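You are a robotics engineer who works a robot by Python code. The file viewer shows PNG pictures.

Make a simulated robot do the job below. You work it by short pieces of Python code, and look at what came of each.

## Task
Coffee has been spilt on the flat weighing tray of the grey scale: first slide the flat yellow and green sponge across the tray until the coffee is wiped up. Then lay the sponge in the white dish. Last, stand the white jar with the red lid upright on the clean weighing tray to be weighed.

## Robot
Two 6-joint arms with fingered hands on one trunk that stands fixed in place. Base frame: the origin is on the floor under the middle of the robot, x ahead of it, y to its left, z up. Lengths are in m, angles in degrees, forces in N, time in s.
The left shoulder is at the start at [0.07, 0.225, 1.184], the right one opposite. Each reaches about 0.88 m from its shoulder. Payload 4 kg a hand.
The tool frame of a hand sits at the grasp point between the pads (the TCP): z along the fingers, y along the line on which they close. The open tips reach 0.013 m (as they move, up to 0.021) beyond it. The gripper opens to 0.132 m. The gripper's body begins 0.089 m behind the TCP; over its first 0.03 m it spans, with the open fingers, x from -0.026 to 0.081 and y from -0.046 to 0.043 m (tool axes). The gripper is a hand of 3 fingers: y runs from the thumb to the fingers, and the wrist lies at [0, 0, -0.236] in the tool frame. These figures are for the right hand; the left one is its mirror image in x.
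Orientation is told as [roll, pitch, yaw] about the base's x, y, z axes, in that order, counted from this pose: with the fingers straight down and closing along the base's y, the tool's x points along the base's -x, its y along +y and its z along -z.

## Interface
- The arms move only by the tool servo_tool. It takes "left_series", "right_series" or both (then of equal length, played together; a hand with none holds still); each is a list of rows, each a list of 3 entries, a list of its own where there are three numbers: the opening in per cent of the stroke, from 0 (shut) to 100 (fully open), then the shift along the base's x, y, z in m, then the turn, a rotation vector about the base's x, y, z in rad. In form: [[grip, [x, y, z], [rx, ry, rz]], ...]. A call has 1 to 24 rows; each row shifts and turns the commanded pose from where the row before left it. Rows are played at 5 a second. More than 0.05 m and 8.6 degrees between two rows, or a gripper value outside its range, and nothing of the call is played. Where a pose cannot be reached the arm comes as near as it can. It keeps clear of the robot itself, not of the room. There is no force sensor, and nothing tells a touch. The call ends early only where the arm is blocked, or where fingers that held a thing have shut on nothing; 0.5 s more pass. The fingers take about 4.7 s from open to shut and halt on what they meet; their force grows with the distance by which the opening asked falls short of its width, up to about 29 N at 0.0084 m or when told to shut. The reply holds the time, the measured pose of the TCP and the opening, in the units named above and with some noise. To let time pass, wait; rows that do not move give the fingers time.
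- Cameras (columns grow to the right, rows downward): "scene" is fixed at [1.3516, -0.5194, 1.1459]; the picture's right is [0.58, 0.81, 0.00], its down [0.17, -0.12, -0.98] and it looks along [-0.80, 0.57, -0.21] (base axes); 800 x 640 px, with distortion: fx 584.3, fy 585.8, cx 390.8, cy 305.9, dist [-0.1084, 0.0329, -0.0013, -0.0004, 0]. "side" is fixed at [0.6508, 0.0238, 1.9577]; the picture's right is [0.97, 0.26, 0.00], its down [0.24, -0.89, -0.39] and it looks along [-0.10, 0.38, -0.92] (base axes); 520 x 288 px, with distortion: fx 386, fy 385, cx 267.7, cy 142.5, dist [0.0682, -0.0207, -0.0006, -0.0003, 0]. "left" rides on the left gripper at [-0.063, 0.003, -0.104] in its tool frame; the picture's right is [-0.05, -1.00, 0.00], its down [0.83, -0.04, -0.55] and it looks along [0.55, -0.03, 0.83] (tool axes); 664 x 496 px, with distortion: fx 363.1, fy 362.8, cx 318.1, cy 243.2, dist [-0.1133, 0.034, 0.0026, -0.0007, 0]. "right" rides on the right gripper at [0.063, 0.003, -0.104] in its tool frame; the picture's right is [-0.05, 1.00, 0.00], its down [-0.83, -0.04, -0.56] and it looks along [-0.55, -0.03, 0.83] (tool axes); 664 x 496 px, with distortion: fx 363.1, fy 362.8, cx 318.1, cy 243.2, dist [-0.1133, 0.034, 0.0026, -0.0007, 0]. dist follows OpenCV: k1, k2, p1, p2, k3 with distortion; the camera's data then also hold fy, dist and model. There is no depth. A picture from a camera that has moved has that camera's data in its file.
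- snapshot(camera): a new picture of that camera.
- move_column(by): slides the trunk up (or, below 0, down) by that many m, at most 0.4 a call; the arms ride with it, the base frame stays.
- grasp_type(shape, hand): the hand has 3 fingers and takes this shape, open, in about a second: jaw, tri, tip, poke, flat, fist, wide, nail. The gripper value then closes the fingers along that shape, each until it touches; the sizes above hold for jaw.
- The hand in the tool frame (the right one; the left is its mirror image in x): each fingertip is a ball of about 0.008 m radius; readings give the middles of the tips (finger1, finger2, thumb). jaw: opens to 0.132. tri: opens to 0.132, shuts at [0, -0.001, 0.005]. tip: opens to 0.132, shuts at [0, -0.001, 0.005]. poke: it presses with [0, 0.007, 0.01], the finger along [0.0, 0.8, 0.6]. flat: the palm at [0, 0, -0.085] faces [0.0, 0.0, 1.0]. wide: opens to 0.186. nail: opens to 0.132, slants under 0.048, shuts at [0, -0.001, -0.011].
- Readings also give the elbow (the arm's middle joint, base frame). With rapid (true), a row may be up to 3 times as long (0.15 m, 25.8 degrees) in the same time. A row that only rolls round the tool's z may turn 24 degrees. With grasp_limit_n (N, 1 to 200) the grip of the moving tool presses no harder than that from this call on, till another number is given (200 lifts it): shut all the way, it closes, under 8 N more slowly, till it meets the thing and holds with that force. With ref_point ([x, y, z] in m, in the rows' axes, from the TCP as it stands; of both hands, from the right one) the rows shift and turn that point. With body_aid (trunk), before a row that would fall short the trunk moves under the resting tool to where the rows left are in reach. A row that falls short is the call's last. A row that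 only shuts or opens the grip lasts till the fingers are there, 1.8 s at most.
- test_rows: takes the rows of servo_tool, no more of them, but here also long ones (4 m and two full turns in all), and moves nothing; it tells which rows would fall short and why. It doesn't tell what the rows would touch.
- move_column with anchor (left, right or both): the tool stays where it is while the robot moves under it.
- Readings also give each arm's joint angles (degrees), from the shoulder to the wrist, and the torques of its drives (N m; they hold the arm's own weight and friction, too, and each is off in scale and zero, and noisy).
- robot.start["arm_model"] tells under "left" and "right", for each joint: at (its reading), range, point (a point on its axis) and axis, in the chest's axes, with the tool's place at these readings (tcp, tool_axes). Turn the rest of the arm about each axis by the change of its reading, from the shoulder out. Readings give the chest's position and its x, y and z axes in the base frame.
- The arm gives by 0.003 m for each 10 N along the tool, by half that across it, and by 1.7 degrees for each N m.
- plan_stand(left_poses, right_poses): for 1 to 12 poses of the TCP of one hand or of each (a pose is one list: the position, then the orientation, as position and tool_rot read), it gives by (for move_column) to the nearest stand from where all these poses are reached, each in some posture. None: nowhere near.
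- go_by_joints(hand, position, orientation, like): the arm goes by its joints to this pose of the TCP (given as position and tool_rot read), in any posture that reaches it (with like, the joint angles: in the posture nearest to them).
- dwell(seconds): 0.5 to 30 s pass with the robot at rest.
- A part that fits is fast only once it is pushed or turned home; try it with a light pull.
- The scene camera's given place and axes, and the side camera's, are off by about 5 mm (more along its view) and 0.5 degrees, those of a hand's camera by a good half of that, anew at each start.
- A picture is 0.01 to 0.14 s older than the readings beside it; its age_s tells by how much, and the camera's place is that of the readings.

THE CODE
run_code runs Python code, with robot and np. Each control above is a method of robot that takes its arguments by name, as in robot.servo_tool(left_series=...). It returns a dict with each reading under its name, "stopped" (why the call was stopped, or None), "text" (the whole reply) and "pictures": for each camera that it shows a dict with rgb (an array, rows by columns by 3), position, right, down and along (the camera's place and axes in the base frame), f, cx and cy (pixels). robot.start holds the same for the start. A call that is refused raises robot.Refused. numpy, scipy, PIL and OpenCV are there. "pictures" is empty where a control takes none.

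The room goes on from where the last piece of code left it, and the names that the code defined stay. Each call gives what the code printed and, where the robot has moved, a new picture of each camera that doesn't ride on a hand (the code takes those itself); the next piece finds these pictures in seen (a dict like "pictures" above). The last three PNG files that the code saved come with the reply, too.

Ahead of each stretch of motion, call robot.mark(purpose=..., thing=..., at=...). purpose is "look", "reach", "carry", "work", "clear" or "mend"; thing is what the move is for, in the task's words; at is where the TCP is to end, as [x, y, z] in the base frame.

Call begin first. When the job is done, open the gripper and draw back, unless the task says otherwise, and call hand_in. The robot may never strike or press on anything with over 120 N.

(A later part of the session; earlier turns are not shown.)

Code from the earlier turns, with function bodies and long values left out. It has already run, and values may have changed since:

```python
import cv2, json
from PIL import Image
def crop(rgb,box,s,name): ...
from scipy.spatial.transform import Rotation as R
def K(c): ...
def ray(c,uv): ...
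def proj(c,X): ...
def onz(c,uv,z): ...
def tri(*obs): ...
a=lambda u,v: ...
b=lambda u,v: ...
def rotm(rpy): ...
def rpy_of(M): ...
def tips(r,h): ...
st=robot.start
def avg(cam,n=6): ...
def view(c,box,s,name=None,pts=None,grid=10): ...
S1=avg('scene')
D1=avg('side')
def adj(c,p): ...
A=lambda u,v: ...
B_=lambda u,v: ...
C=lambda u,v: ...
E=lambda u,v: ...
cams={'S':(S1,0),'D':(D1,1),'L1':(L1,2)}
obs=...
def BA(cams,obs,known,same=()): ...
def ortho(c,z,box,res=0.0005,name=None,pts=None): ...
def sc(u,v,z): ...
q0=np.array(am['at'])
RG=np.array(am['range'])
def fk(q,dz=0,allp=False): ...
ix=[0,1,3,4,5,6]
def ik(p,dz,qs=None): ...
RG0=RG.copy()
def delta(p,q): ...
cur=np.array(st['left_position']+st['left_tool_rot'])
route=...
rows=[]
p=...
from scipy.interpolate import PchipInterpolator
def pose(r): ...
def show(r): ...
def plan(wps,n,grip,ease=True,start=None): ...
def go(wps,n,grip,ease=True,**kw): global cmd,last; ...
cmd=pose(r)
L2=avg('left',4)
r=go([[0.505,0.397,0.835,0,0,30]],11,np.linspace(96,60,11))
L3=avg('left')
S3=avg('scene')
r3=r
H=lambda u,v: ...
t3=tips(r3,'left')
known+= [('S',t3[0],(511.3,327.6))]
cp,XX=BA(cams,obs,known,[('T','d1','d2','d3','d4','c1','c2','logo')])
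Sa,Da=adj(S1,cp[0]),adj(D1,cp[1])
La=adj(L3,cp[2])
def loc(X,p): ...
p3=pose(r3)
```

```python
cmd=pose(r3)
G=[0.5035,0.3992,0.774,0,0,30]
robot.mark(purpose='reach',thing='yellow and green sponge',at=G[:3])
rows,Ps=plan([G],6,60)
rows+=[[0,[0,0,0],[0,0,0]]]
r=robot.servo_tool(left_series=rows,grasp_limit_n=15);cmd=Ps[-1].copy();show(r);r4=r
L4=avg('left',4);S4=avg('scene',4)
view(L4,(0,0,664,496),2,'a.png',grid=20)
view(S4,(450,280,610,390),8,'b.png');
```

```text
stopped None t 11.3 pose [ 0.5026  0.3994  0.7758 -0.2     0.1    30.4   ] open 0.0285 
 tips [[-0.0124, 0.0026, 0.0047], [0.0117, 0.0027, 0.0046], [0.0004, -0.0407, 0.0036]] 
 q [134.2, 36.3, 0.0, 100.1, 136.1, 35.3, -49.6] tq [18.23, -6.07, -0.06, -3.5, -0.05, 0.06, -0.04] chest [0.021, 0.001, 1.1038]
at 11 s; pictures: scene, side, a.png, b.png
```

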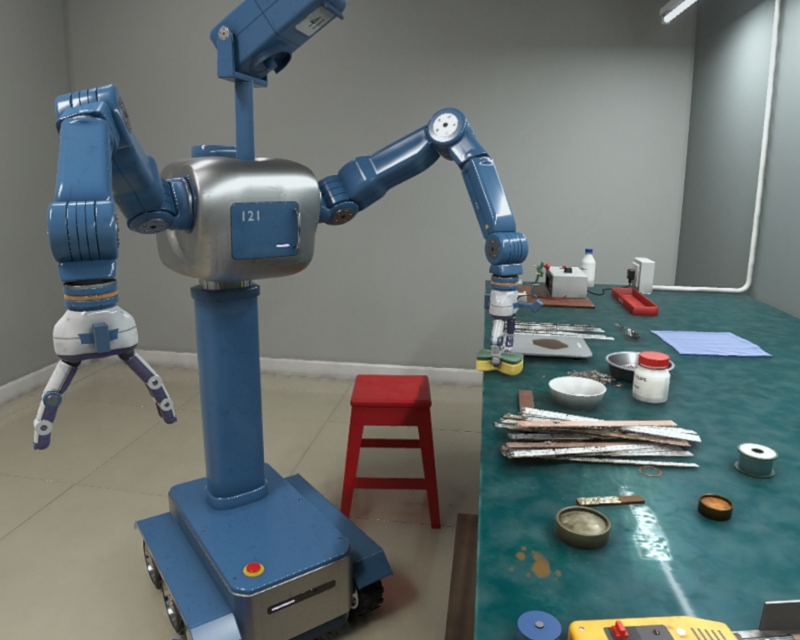

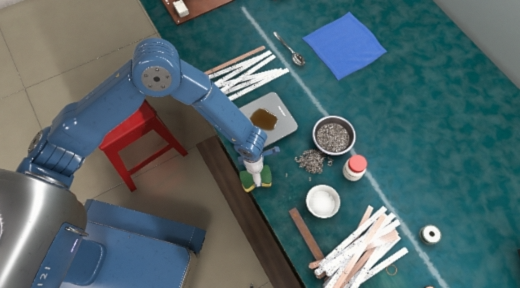

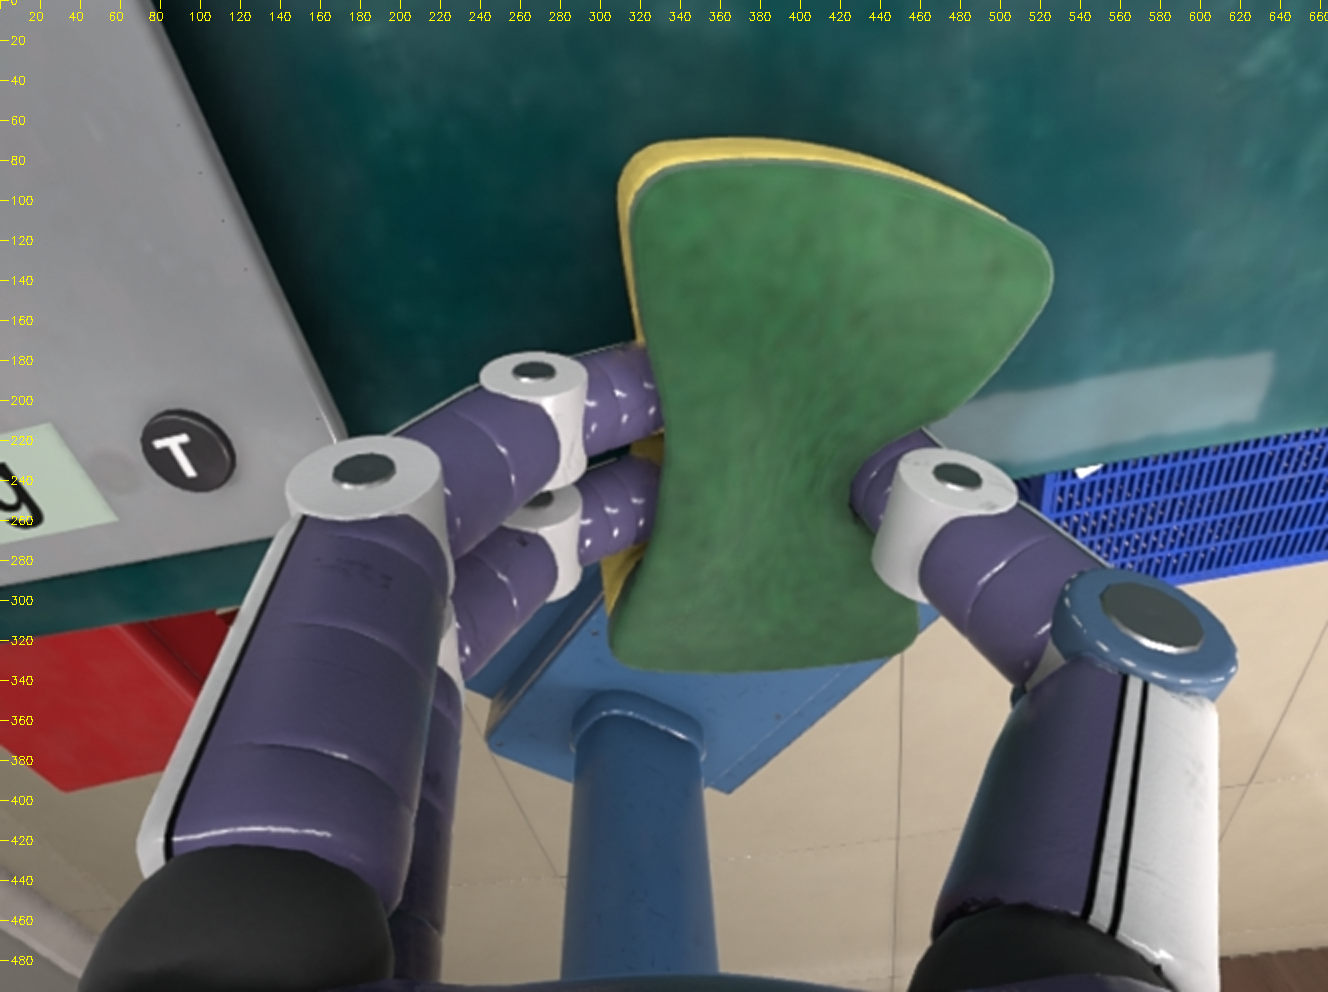

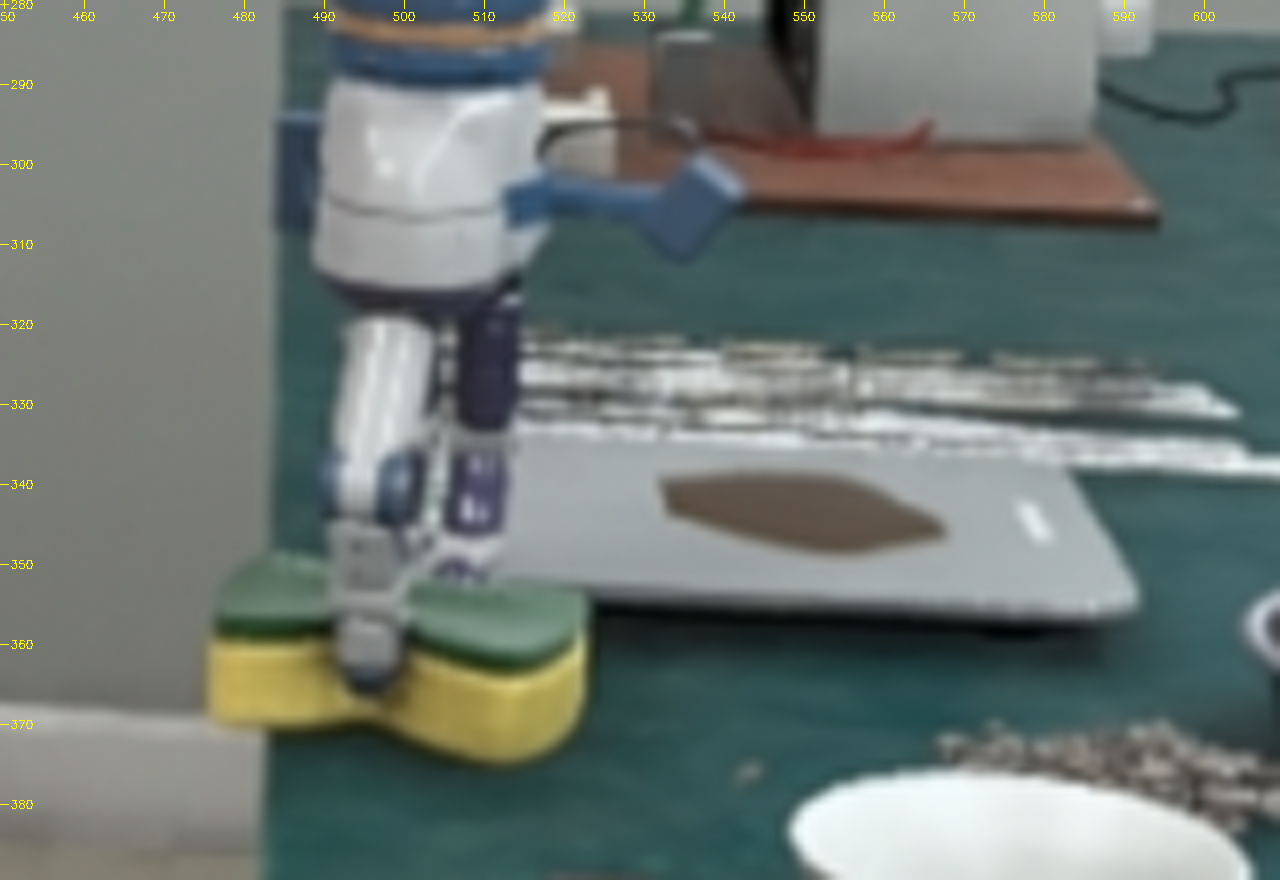

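```python
Z=[0,0,0]
r=robot.servo_tool(left_series=[[0,Z,Z]]*2,grasp_limit_n=6);show(r);r4=r
L4=avg('left',4);S4=avg('scene',4)
view(L4,(0,0,664,496),2,'a.png',grid=20)
view(S4,(450,280,610,390),8,'b.png');
```

```text
stopped None t 12.2 pose [ 0.5024  0.3995  0.776  -0.2     0.1    30.4   ] open 0.0256 
 tips [[-0.012, 0.0031, 0.0059], [0.012, 0.0035, 0.0061], [-0.0007, -0.0422, 0.004]] 
 q [134.2, 36.3, 0.0, 100.1, 136.0, 35.3, -49.6] tq [17.42, -6.28, 0.05, -3.3, -0.03, -0.2, 0.05] chest [0.021, 0.001, 1.1038]
at 12 s; pictures: scene, side, a.png, b.png
```

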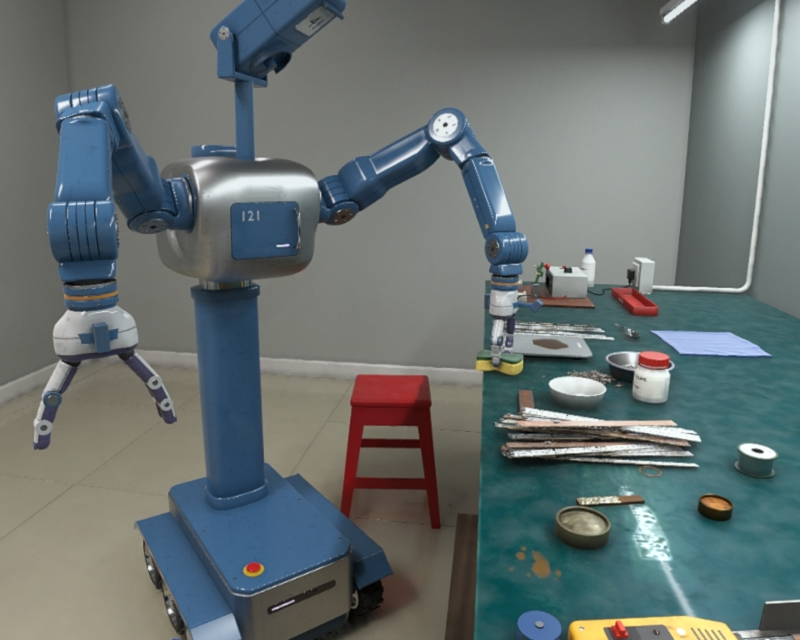

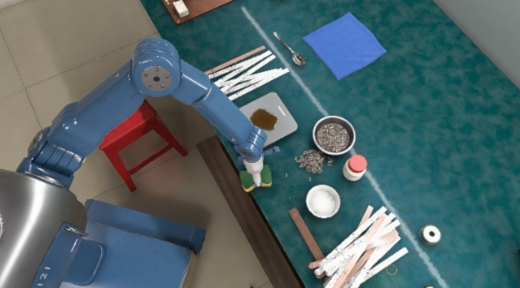

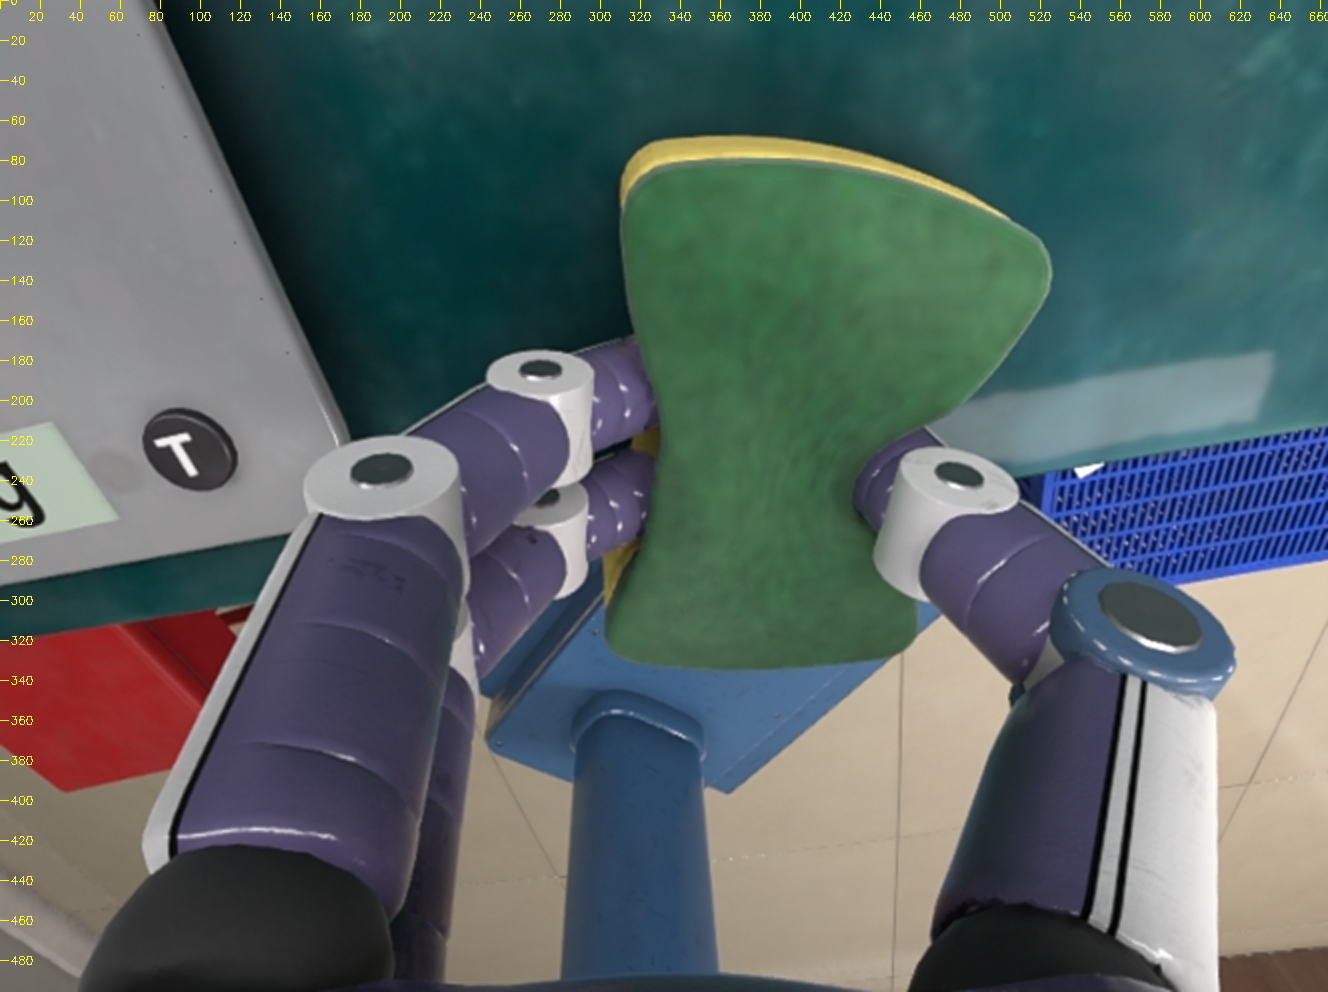

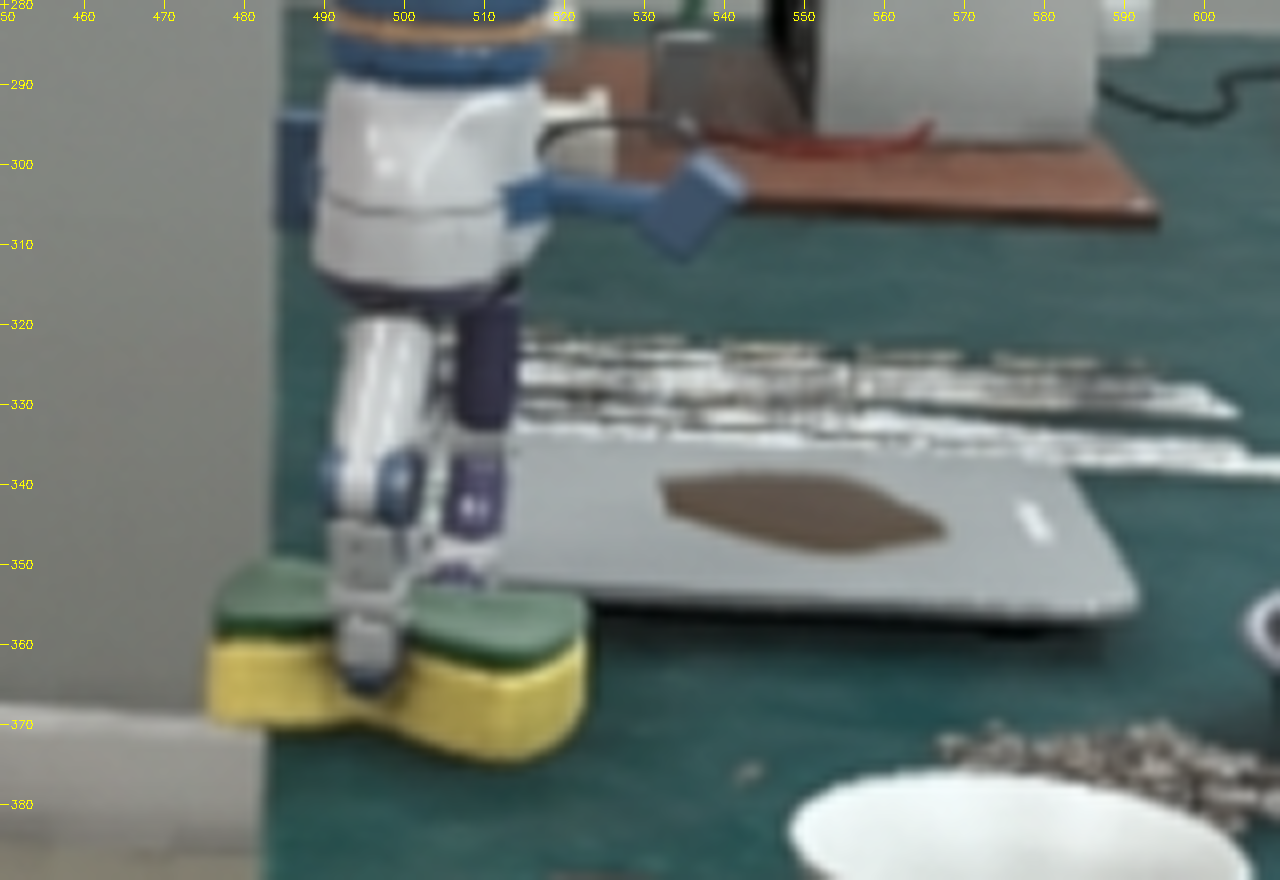

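```python
r=robot.servo_tool(left_series=[[35,Z,Z]],grasp_limit_n=10);show(r);r4=r
L4=avg('left',4);S4=avg('scene',4)
view(L4,(0,0,664,496),2,'a.png',grid=20)
view(S4,(450,280,610,390),8,'b.png');
```

```text
stopped None t 13.3 pose [ 0.5024  0.3995  0.7753 -0.1     0.2    30.4   ] open 0.0511 
 tips [[-0.0118, 0.0341, 0.0052], [0.0111, 0.0343, 0.0049], [-0.0004, -0.0346, 0.0041]] 
 q [134.1, 36.2, 0.0, 100.1, 136.0, 35.3, -49.6] tq [18.65, -7.32, -0.32, -3.41, -0.07, -0.09, 0.14] chest [0.0212, 0.001, 1.1038]
at 14 s; pictures: scene, side, a.png, b.png
```

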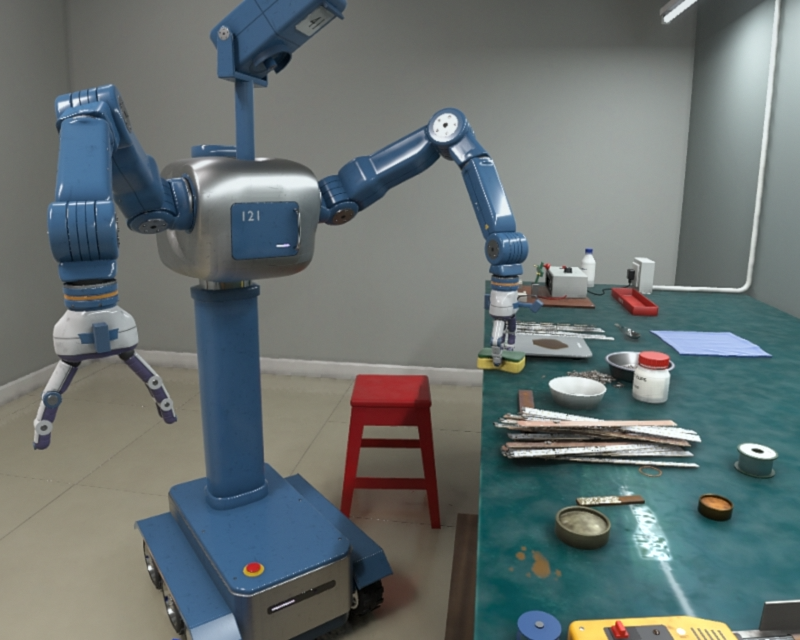

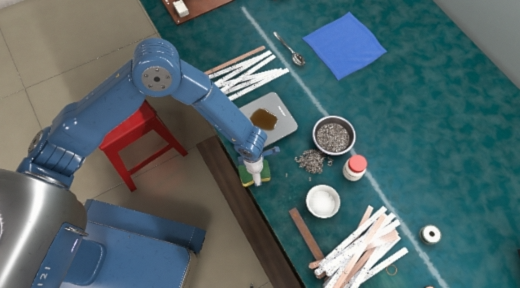

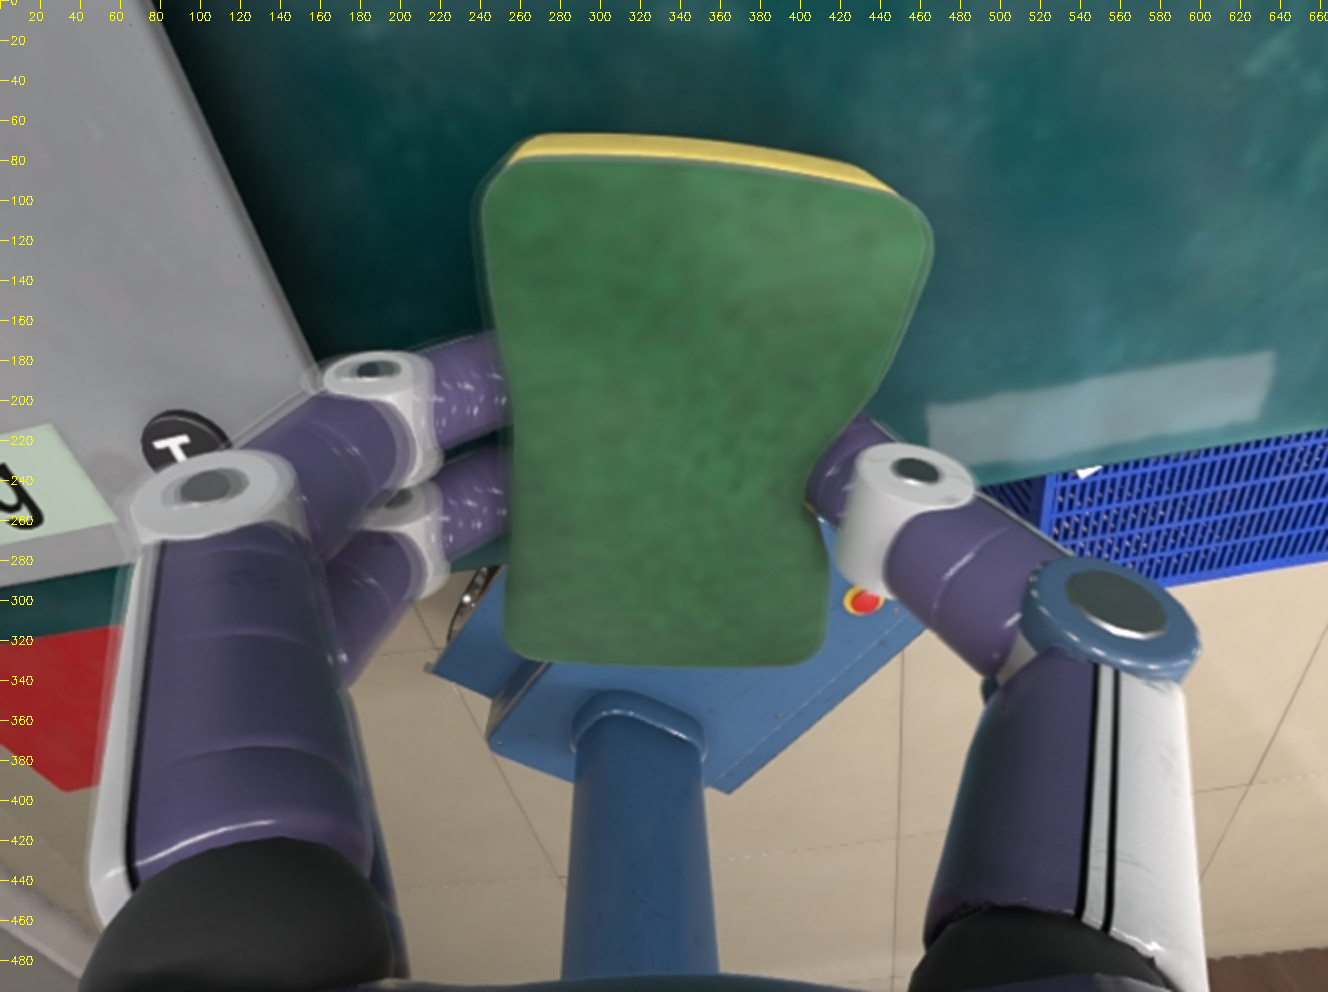

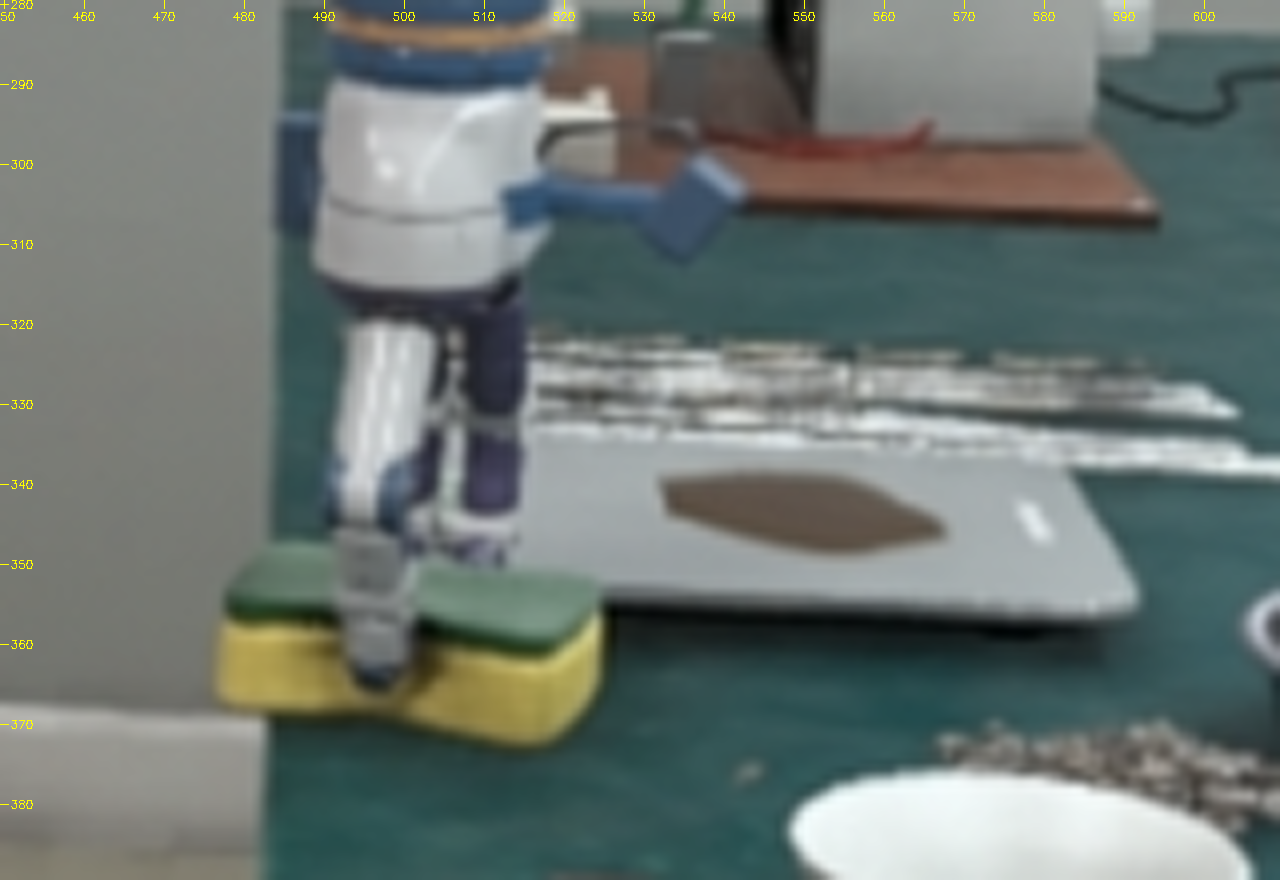

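```python
dc=np.mean([XX[k] for k in('d1','d2','d3','d4')],0);Vv=(XX['d4']+XX['d3']-XX['d1']-XX['d2'])[:2];V=Vv/np.linalg.norm(Vv);U=np.array([V[1],-V[0]])
ZT=0.7668;SC=dc[:2]+0.087*U;print(SC,np.degrees(np.arctan2(U[1],U[0])))
def tray(c,name=None,res=0.0004,z=None):
    vs=np.arange(0.13,-0.13,-res);us=np.arange(0.14,-0.14,-res)
    vv,uu=np.meshgrid(vs,us)
    G=np.concatenate([SC+uu[...,None]*U+vv[...,None]*V,np.full(uu.shape+(1,),z or ZT)],-1)
    uv=proj(c,G.reshape(-1,3)).reshape(len(us),len(vs),2).astype(np.float32)
    im=cv2.remap(c['rgb'],uv[...,0],uv[...,1],cv2.INTER_CUBIC)
    f=lambda u,v:(int(round((0.13-v)/res)),int(round((0.14-u)/res)))
    for u in np.arange(-0.12,0.121,0.02):
        cv2.putText(im,'%.2f'%u,(0,f(u,0)[1]+4),0,0.4,(255,255,0),1);cv2.putText(im,'%.2f'%u,(f(0,u)[0]-15,12),0,0.4,(255,255,0),1)
        for v in np.arange(-0.12,0.121,0.02): cv2.circle(im,f(u,v),1,(0,0,255),-1)
    if name: Image.fromarray(im).save(name)
    return im
Image.fromarray(np.hstack([tray(Da),tray(adj(L2,cp[2]))])).save('a.png')
L4=avg('left',3);view(L4,(0,0,664,496),1.5,'b.png',grid=0)
rows,Ps=plan([[0.508,0.415,0.812,0,0,32],[*sc(0.015,-0.07,0.812),0,0,44],[*sc(0.02,-0.068,0.791),0,0,45]],13,35);print(Ps)
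```

```text
[0.4719 0.5744] 45.159531747643406
[[ 0.504   0.4003  0.7814  0.      0.     30.183 ]
 [ 0.5048  0.4029  0.7926  0.      0.     30.5362]
 [ 0.5061  0.4076  0.8051  0.      0.     31.1206]
 [ 0.5079  0.4148  0.812   0.      0.     31.9705]
 [ 0.5109  0.4282  0.812   0.      0.     33.3904]
 [ 0.5153  0.4512  0.812   0.      0.     35.5839]
 [ 0.5205  0.4789  0.812   0.      0.     38.1733]
 [ 0.5254  0.5052  0.812   0.      0.     40.6728]
 [ 0.5293  0.5248  0.812   0.      0.     42.6521]
 [ 0.5318  0.5349  0.812   0.      0.     43.8727]
 [ 0.5331  0.5385  0.8072  0.      0.     44.4803]
 [ 0.5338  0.5403  0.7976  0.      0.     44.8283]
 [ 0.5342  0.5407  0.791   0.      0.     45.    ]]
at 14 s; pictures: a.png, b.png
```

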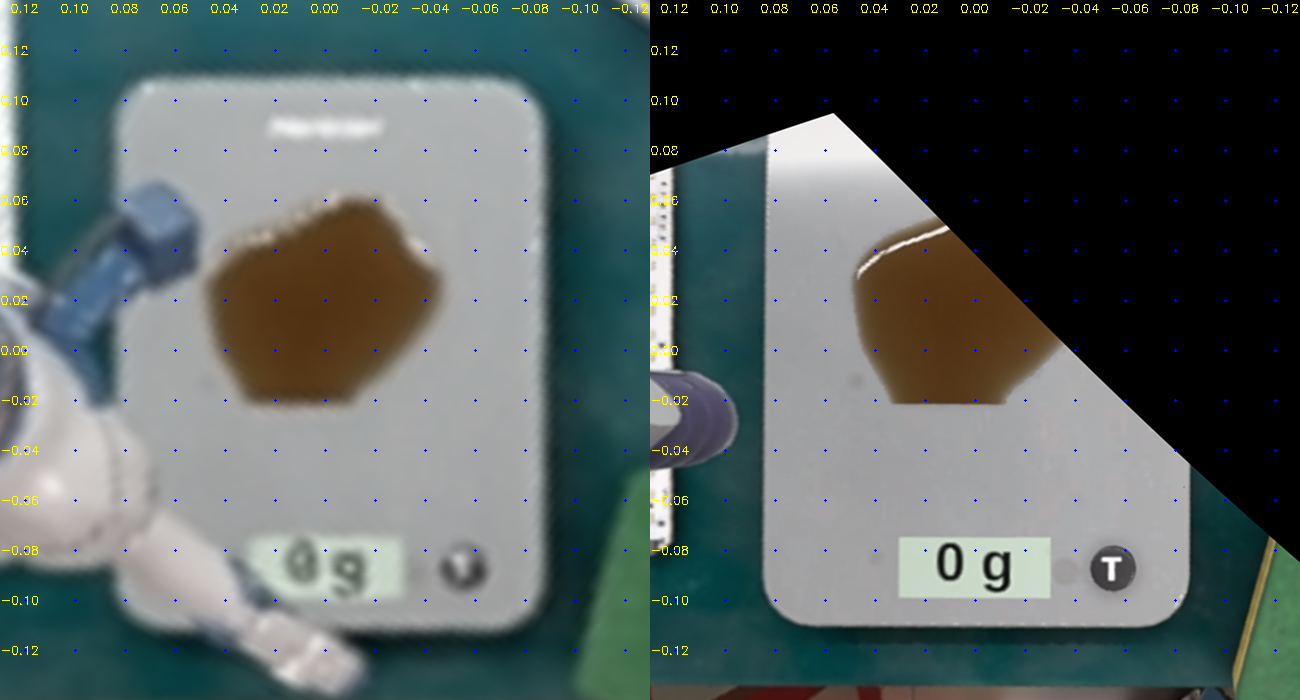

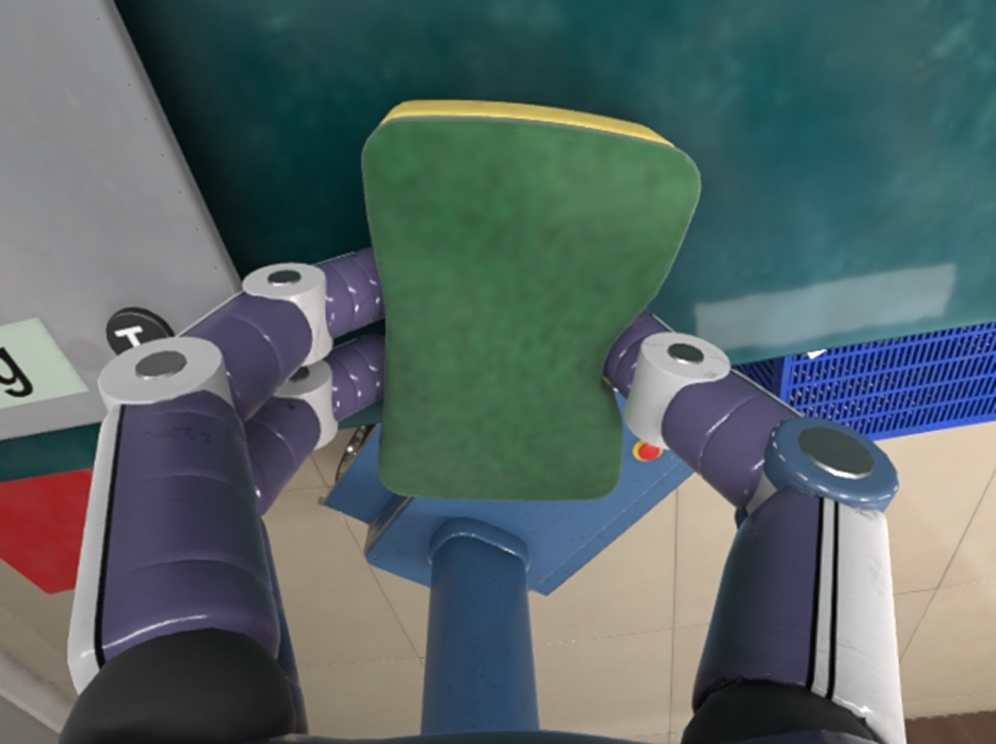

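```python
W0=[*sc(0.019,-0.064,0.7905),0,0,45]
robot.mark(purpose='carry',thing='yellow and green sponge',at=[float(x) for x in W0[:3]])
r=go([[0.507,0.412,0.812,0,0,32],[*sc(0.014,-0.066,0.812),0,0,44],W0],14,35);r5=r
def look(n=3,sbox=(470,290,630,390)):
    global Lc,Sc,Dc
    Sc=adj(avg('scene',n),cp[0]);Dc=adj(avg('side',n),cp[1]);Lc=adj(avg('left',n),cp[2])
    view(Lc,(0,0,664,496),2,'a.png',grid=20);view(Sc,sbox,8,'b.png')
    Image.fromarray(np.hstack([tray(Dc),tray(Lc)])).save('c.png')
look()
```

```text
cmd [ 0.5306  0.5428  0.7905  0.      0.     45.    ]
stopped None t 16.8 pose [ 0.5304  0.5424  0.7924  0.     -0.2    45.1   ] open 0.0466 
 tips [[-0.0122, 0.0285, 0.0057], [0.0121, 0.0304, 0.0055], [0.0, -0.036, 0.0044]] 
 q [128.8, 46.4, 0.0, 74.1, 144.5, 49.6, -59.9] tq [17.81, -8.72, -0.06, -4.71, -0.24, -0.19, 0.07] chest [0.0206, 0.0008, 1.1039]
at 17 s; pictures: scene, side, a.png, b.png, c.png
```

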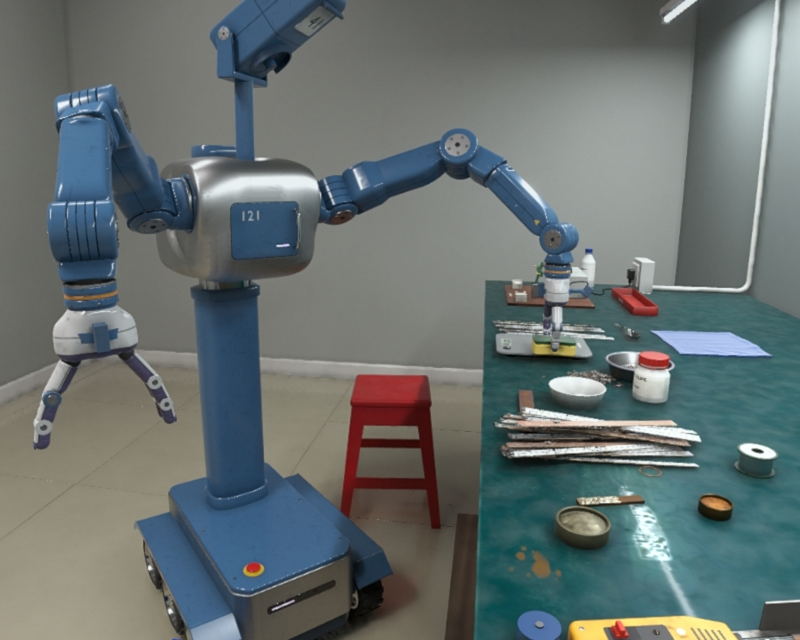

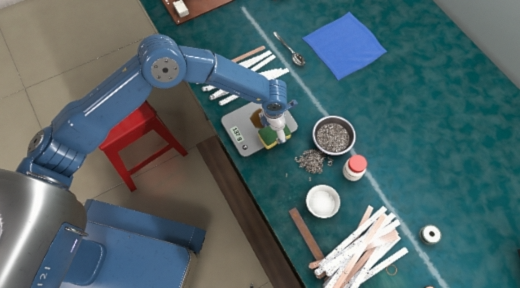

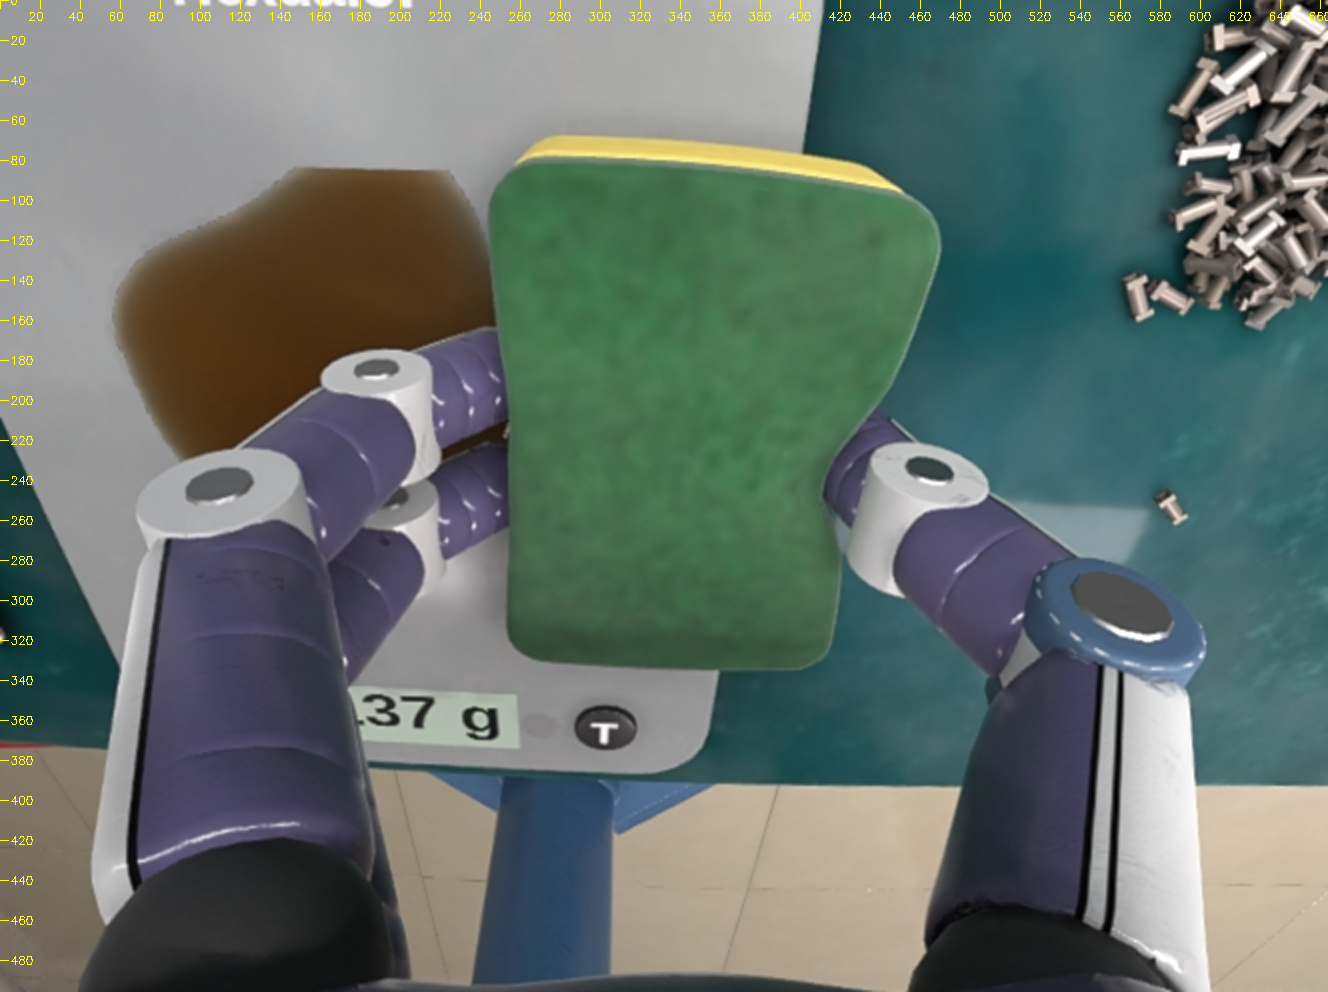

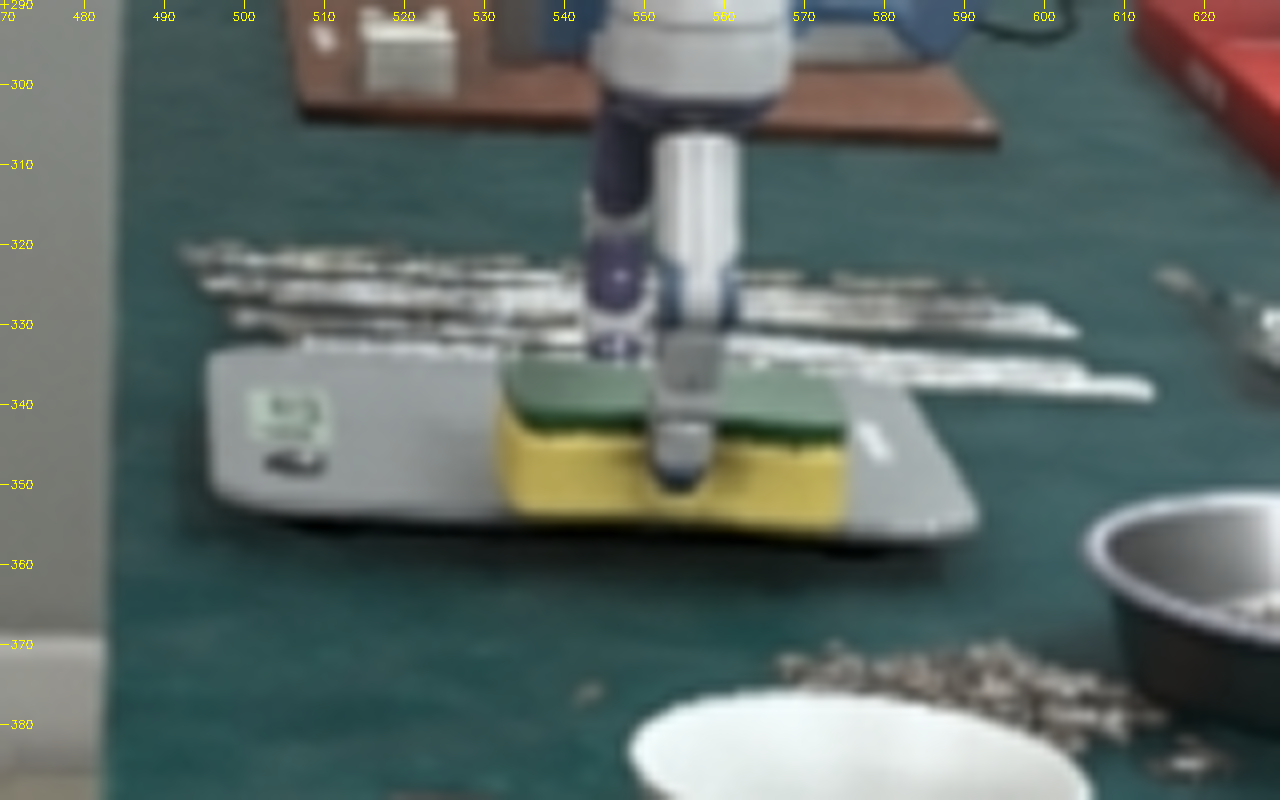

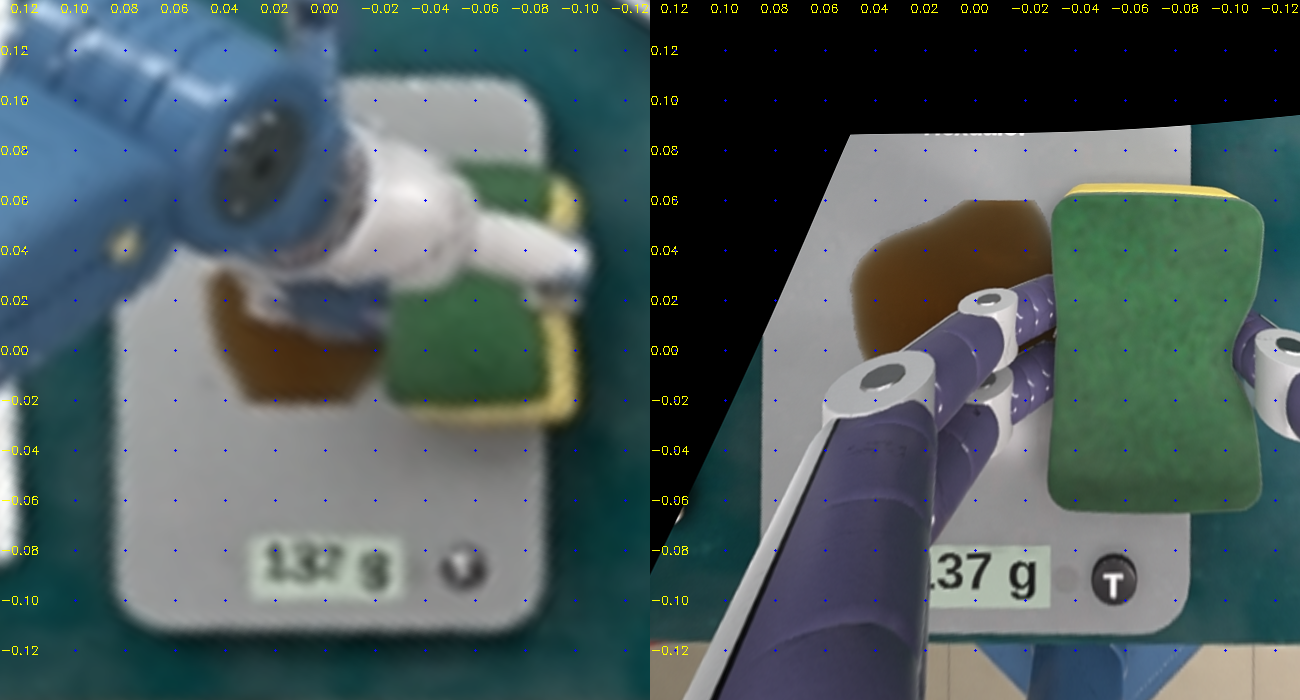

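```python
W1=[*sc(0.019,0.062,0.789),0,0,45]
robot.mark(purpose='work',thing='coffee on the weighing tray',at=[float(x) for x in W1[:3]])
r=go([[*sc(0.019,-0.056,0.789),0,0,45],W1],18,35);r6=r
look()
```

```text
cmd [ 0.4413  0.6316  0.789   0.      0.     45.    ]
stopped None t 20.9 pose [ 0.4421  0.6313  0.79   -0.3     0.2    45.1   ] open 0.0476 
 tips [[-0.0119, 0.0281, 0.0053], [0.0116, 0.0289, 0.0059], [-0.0002, -0.0368, 0.0039]] 
 q [145.3, 70.7, 0.0, 75.2, 118.5, 60.3, -61.2] tq [10.17, -14.15, 0.05, -3.09, -0.18, -0.01, 0.08] chest [0.0209, 0.0008, 1.1038]
at 21 s; pictures: scene, side, a.png, b.png, c.png
```

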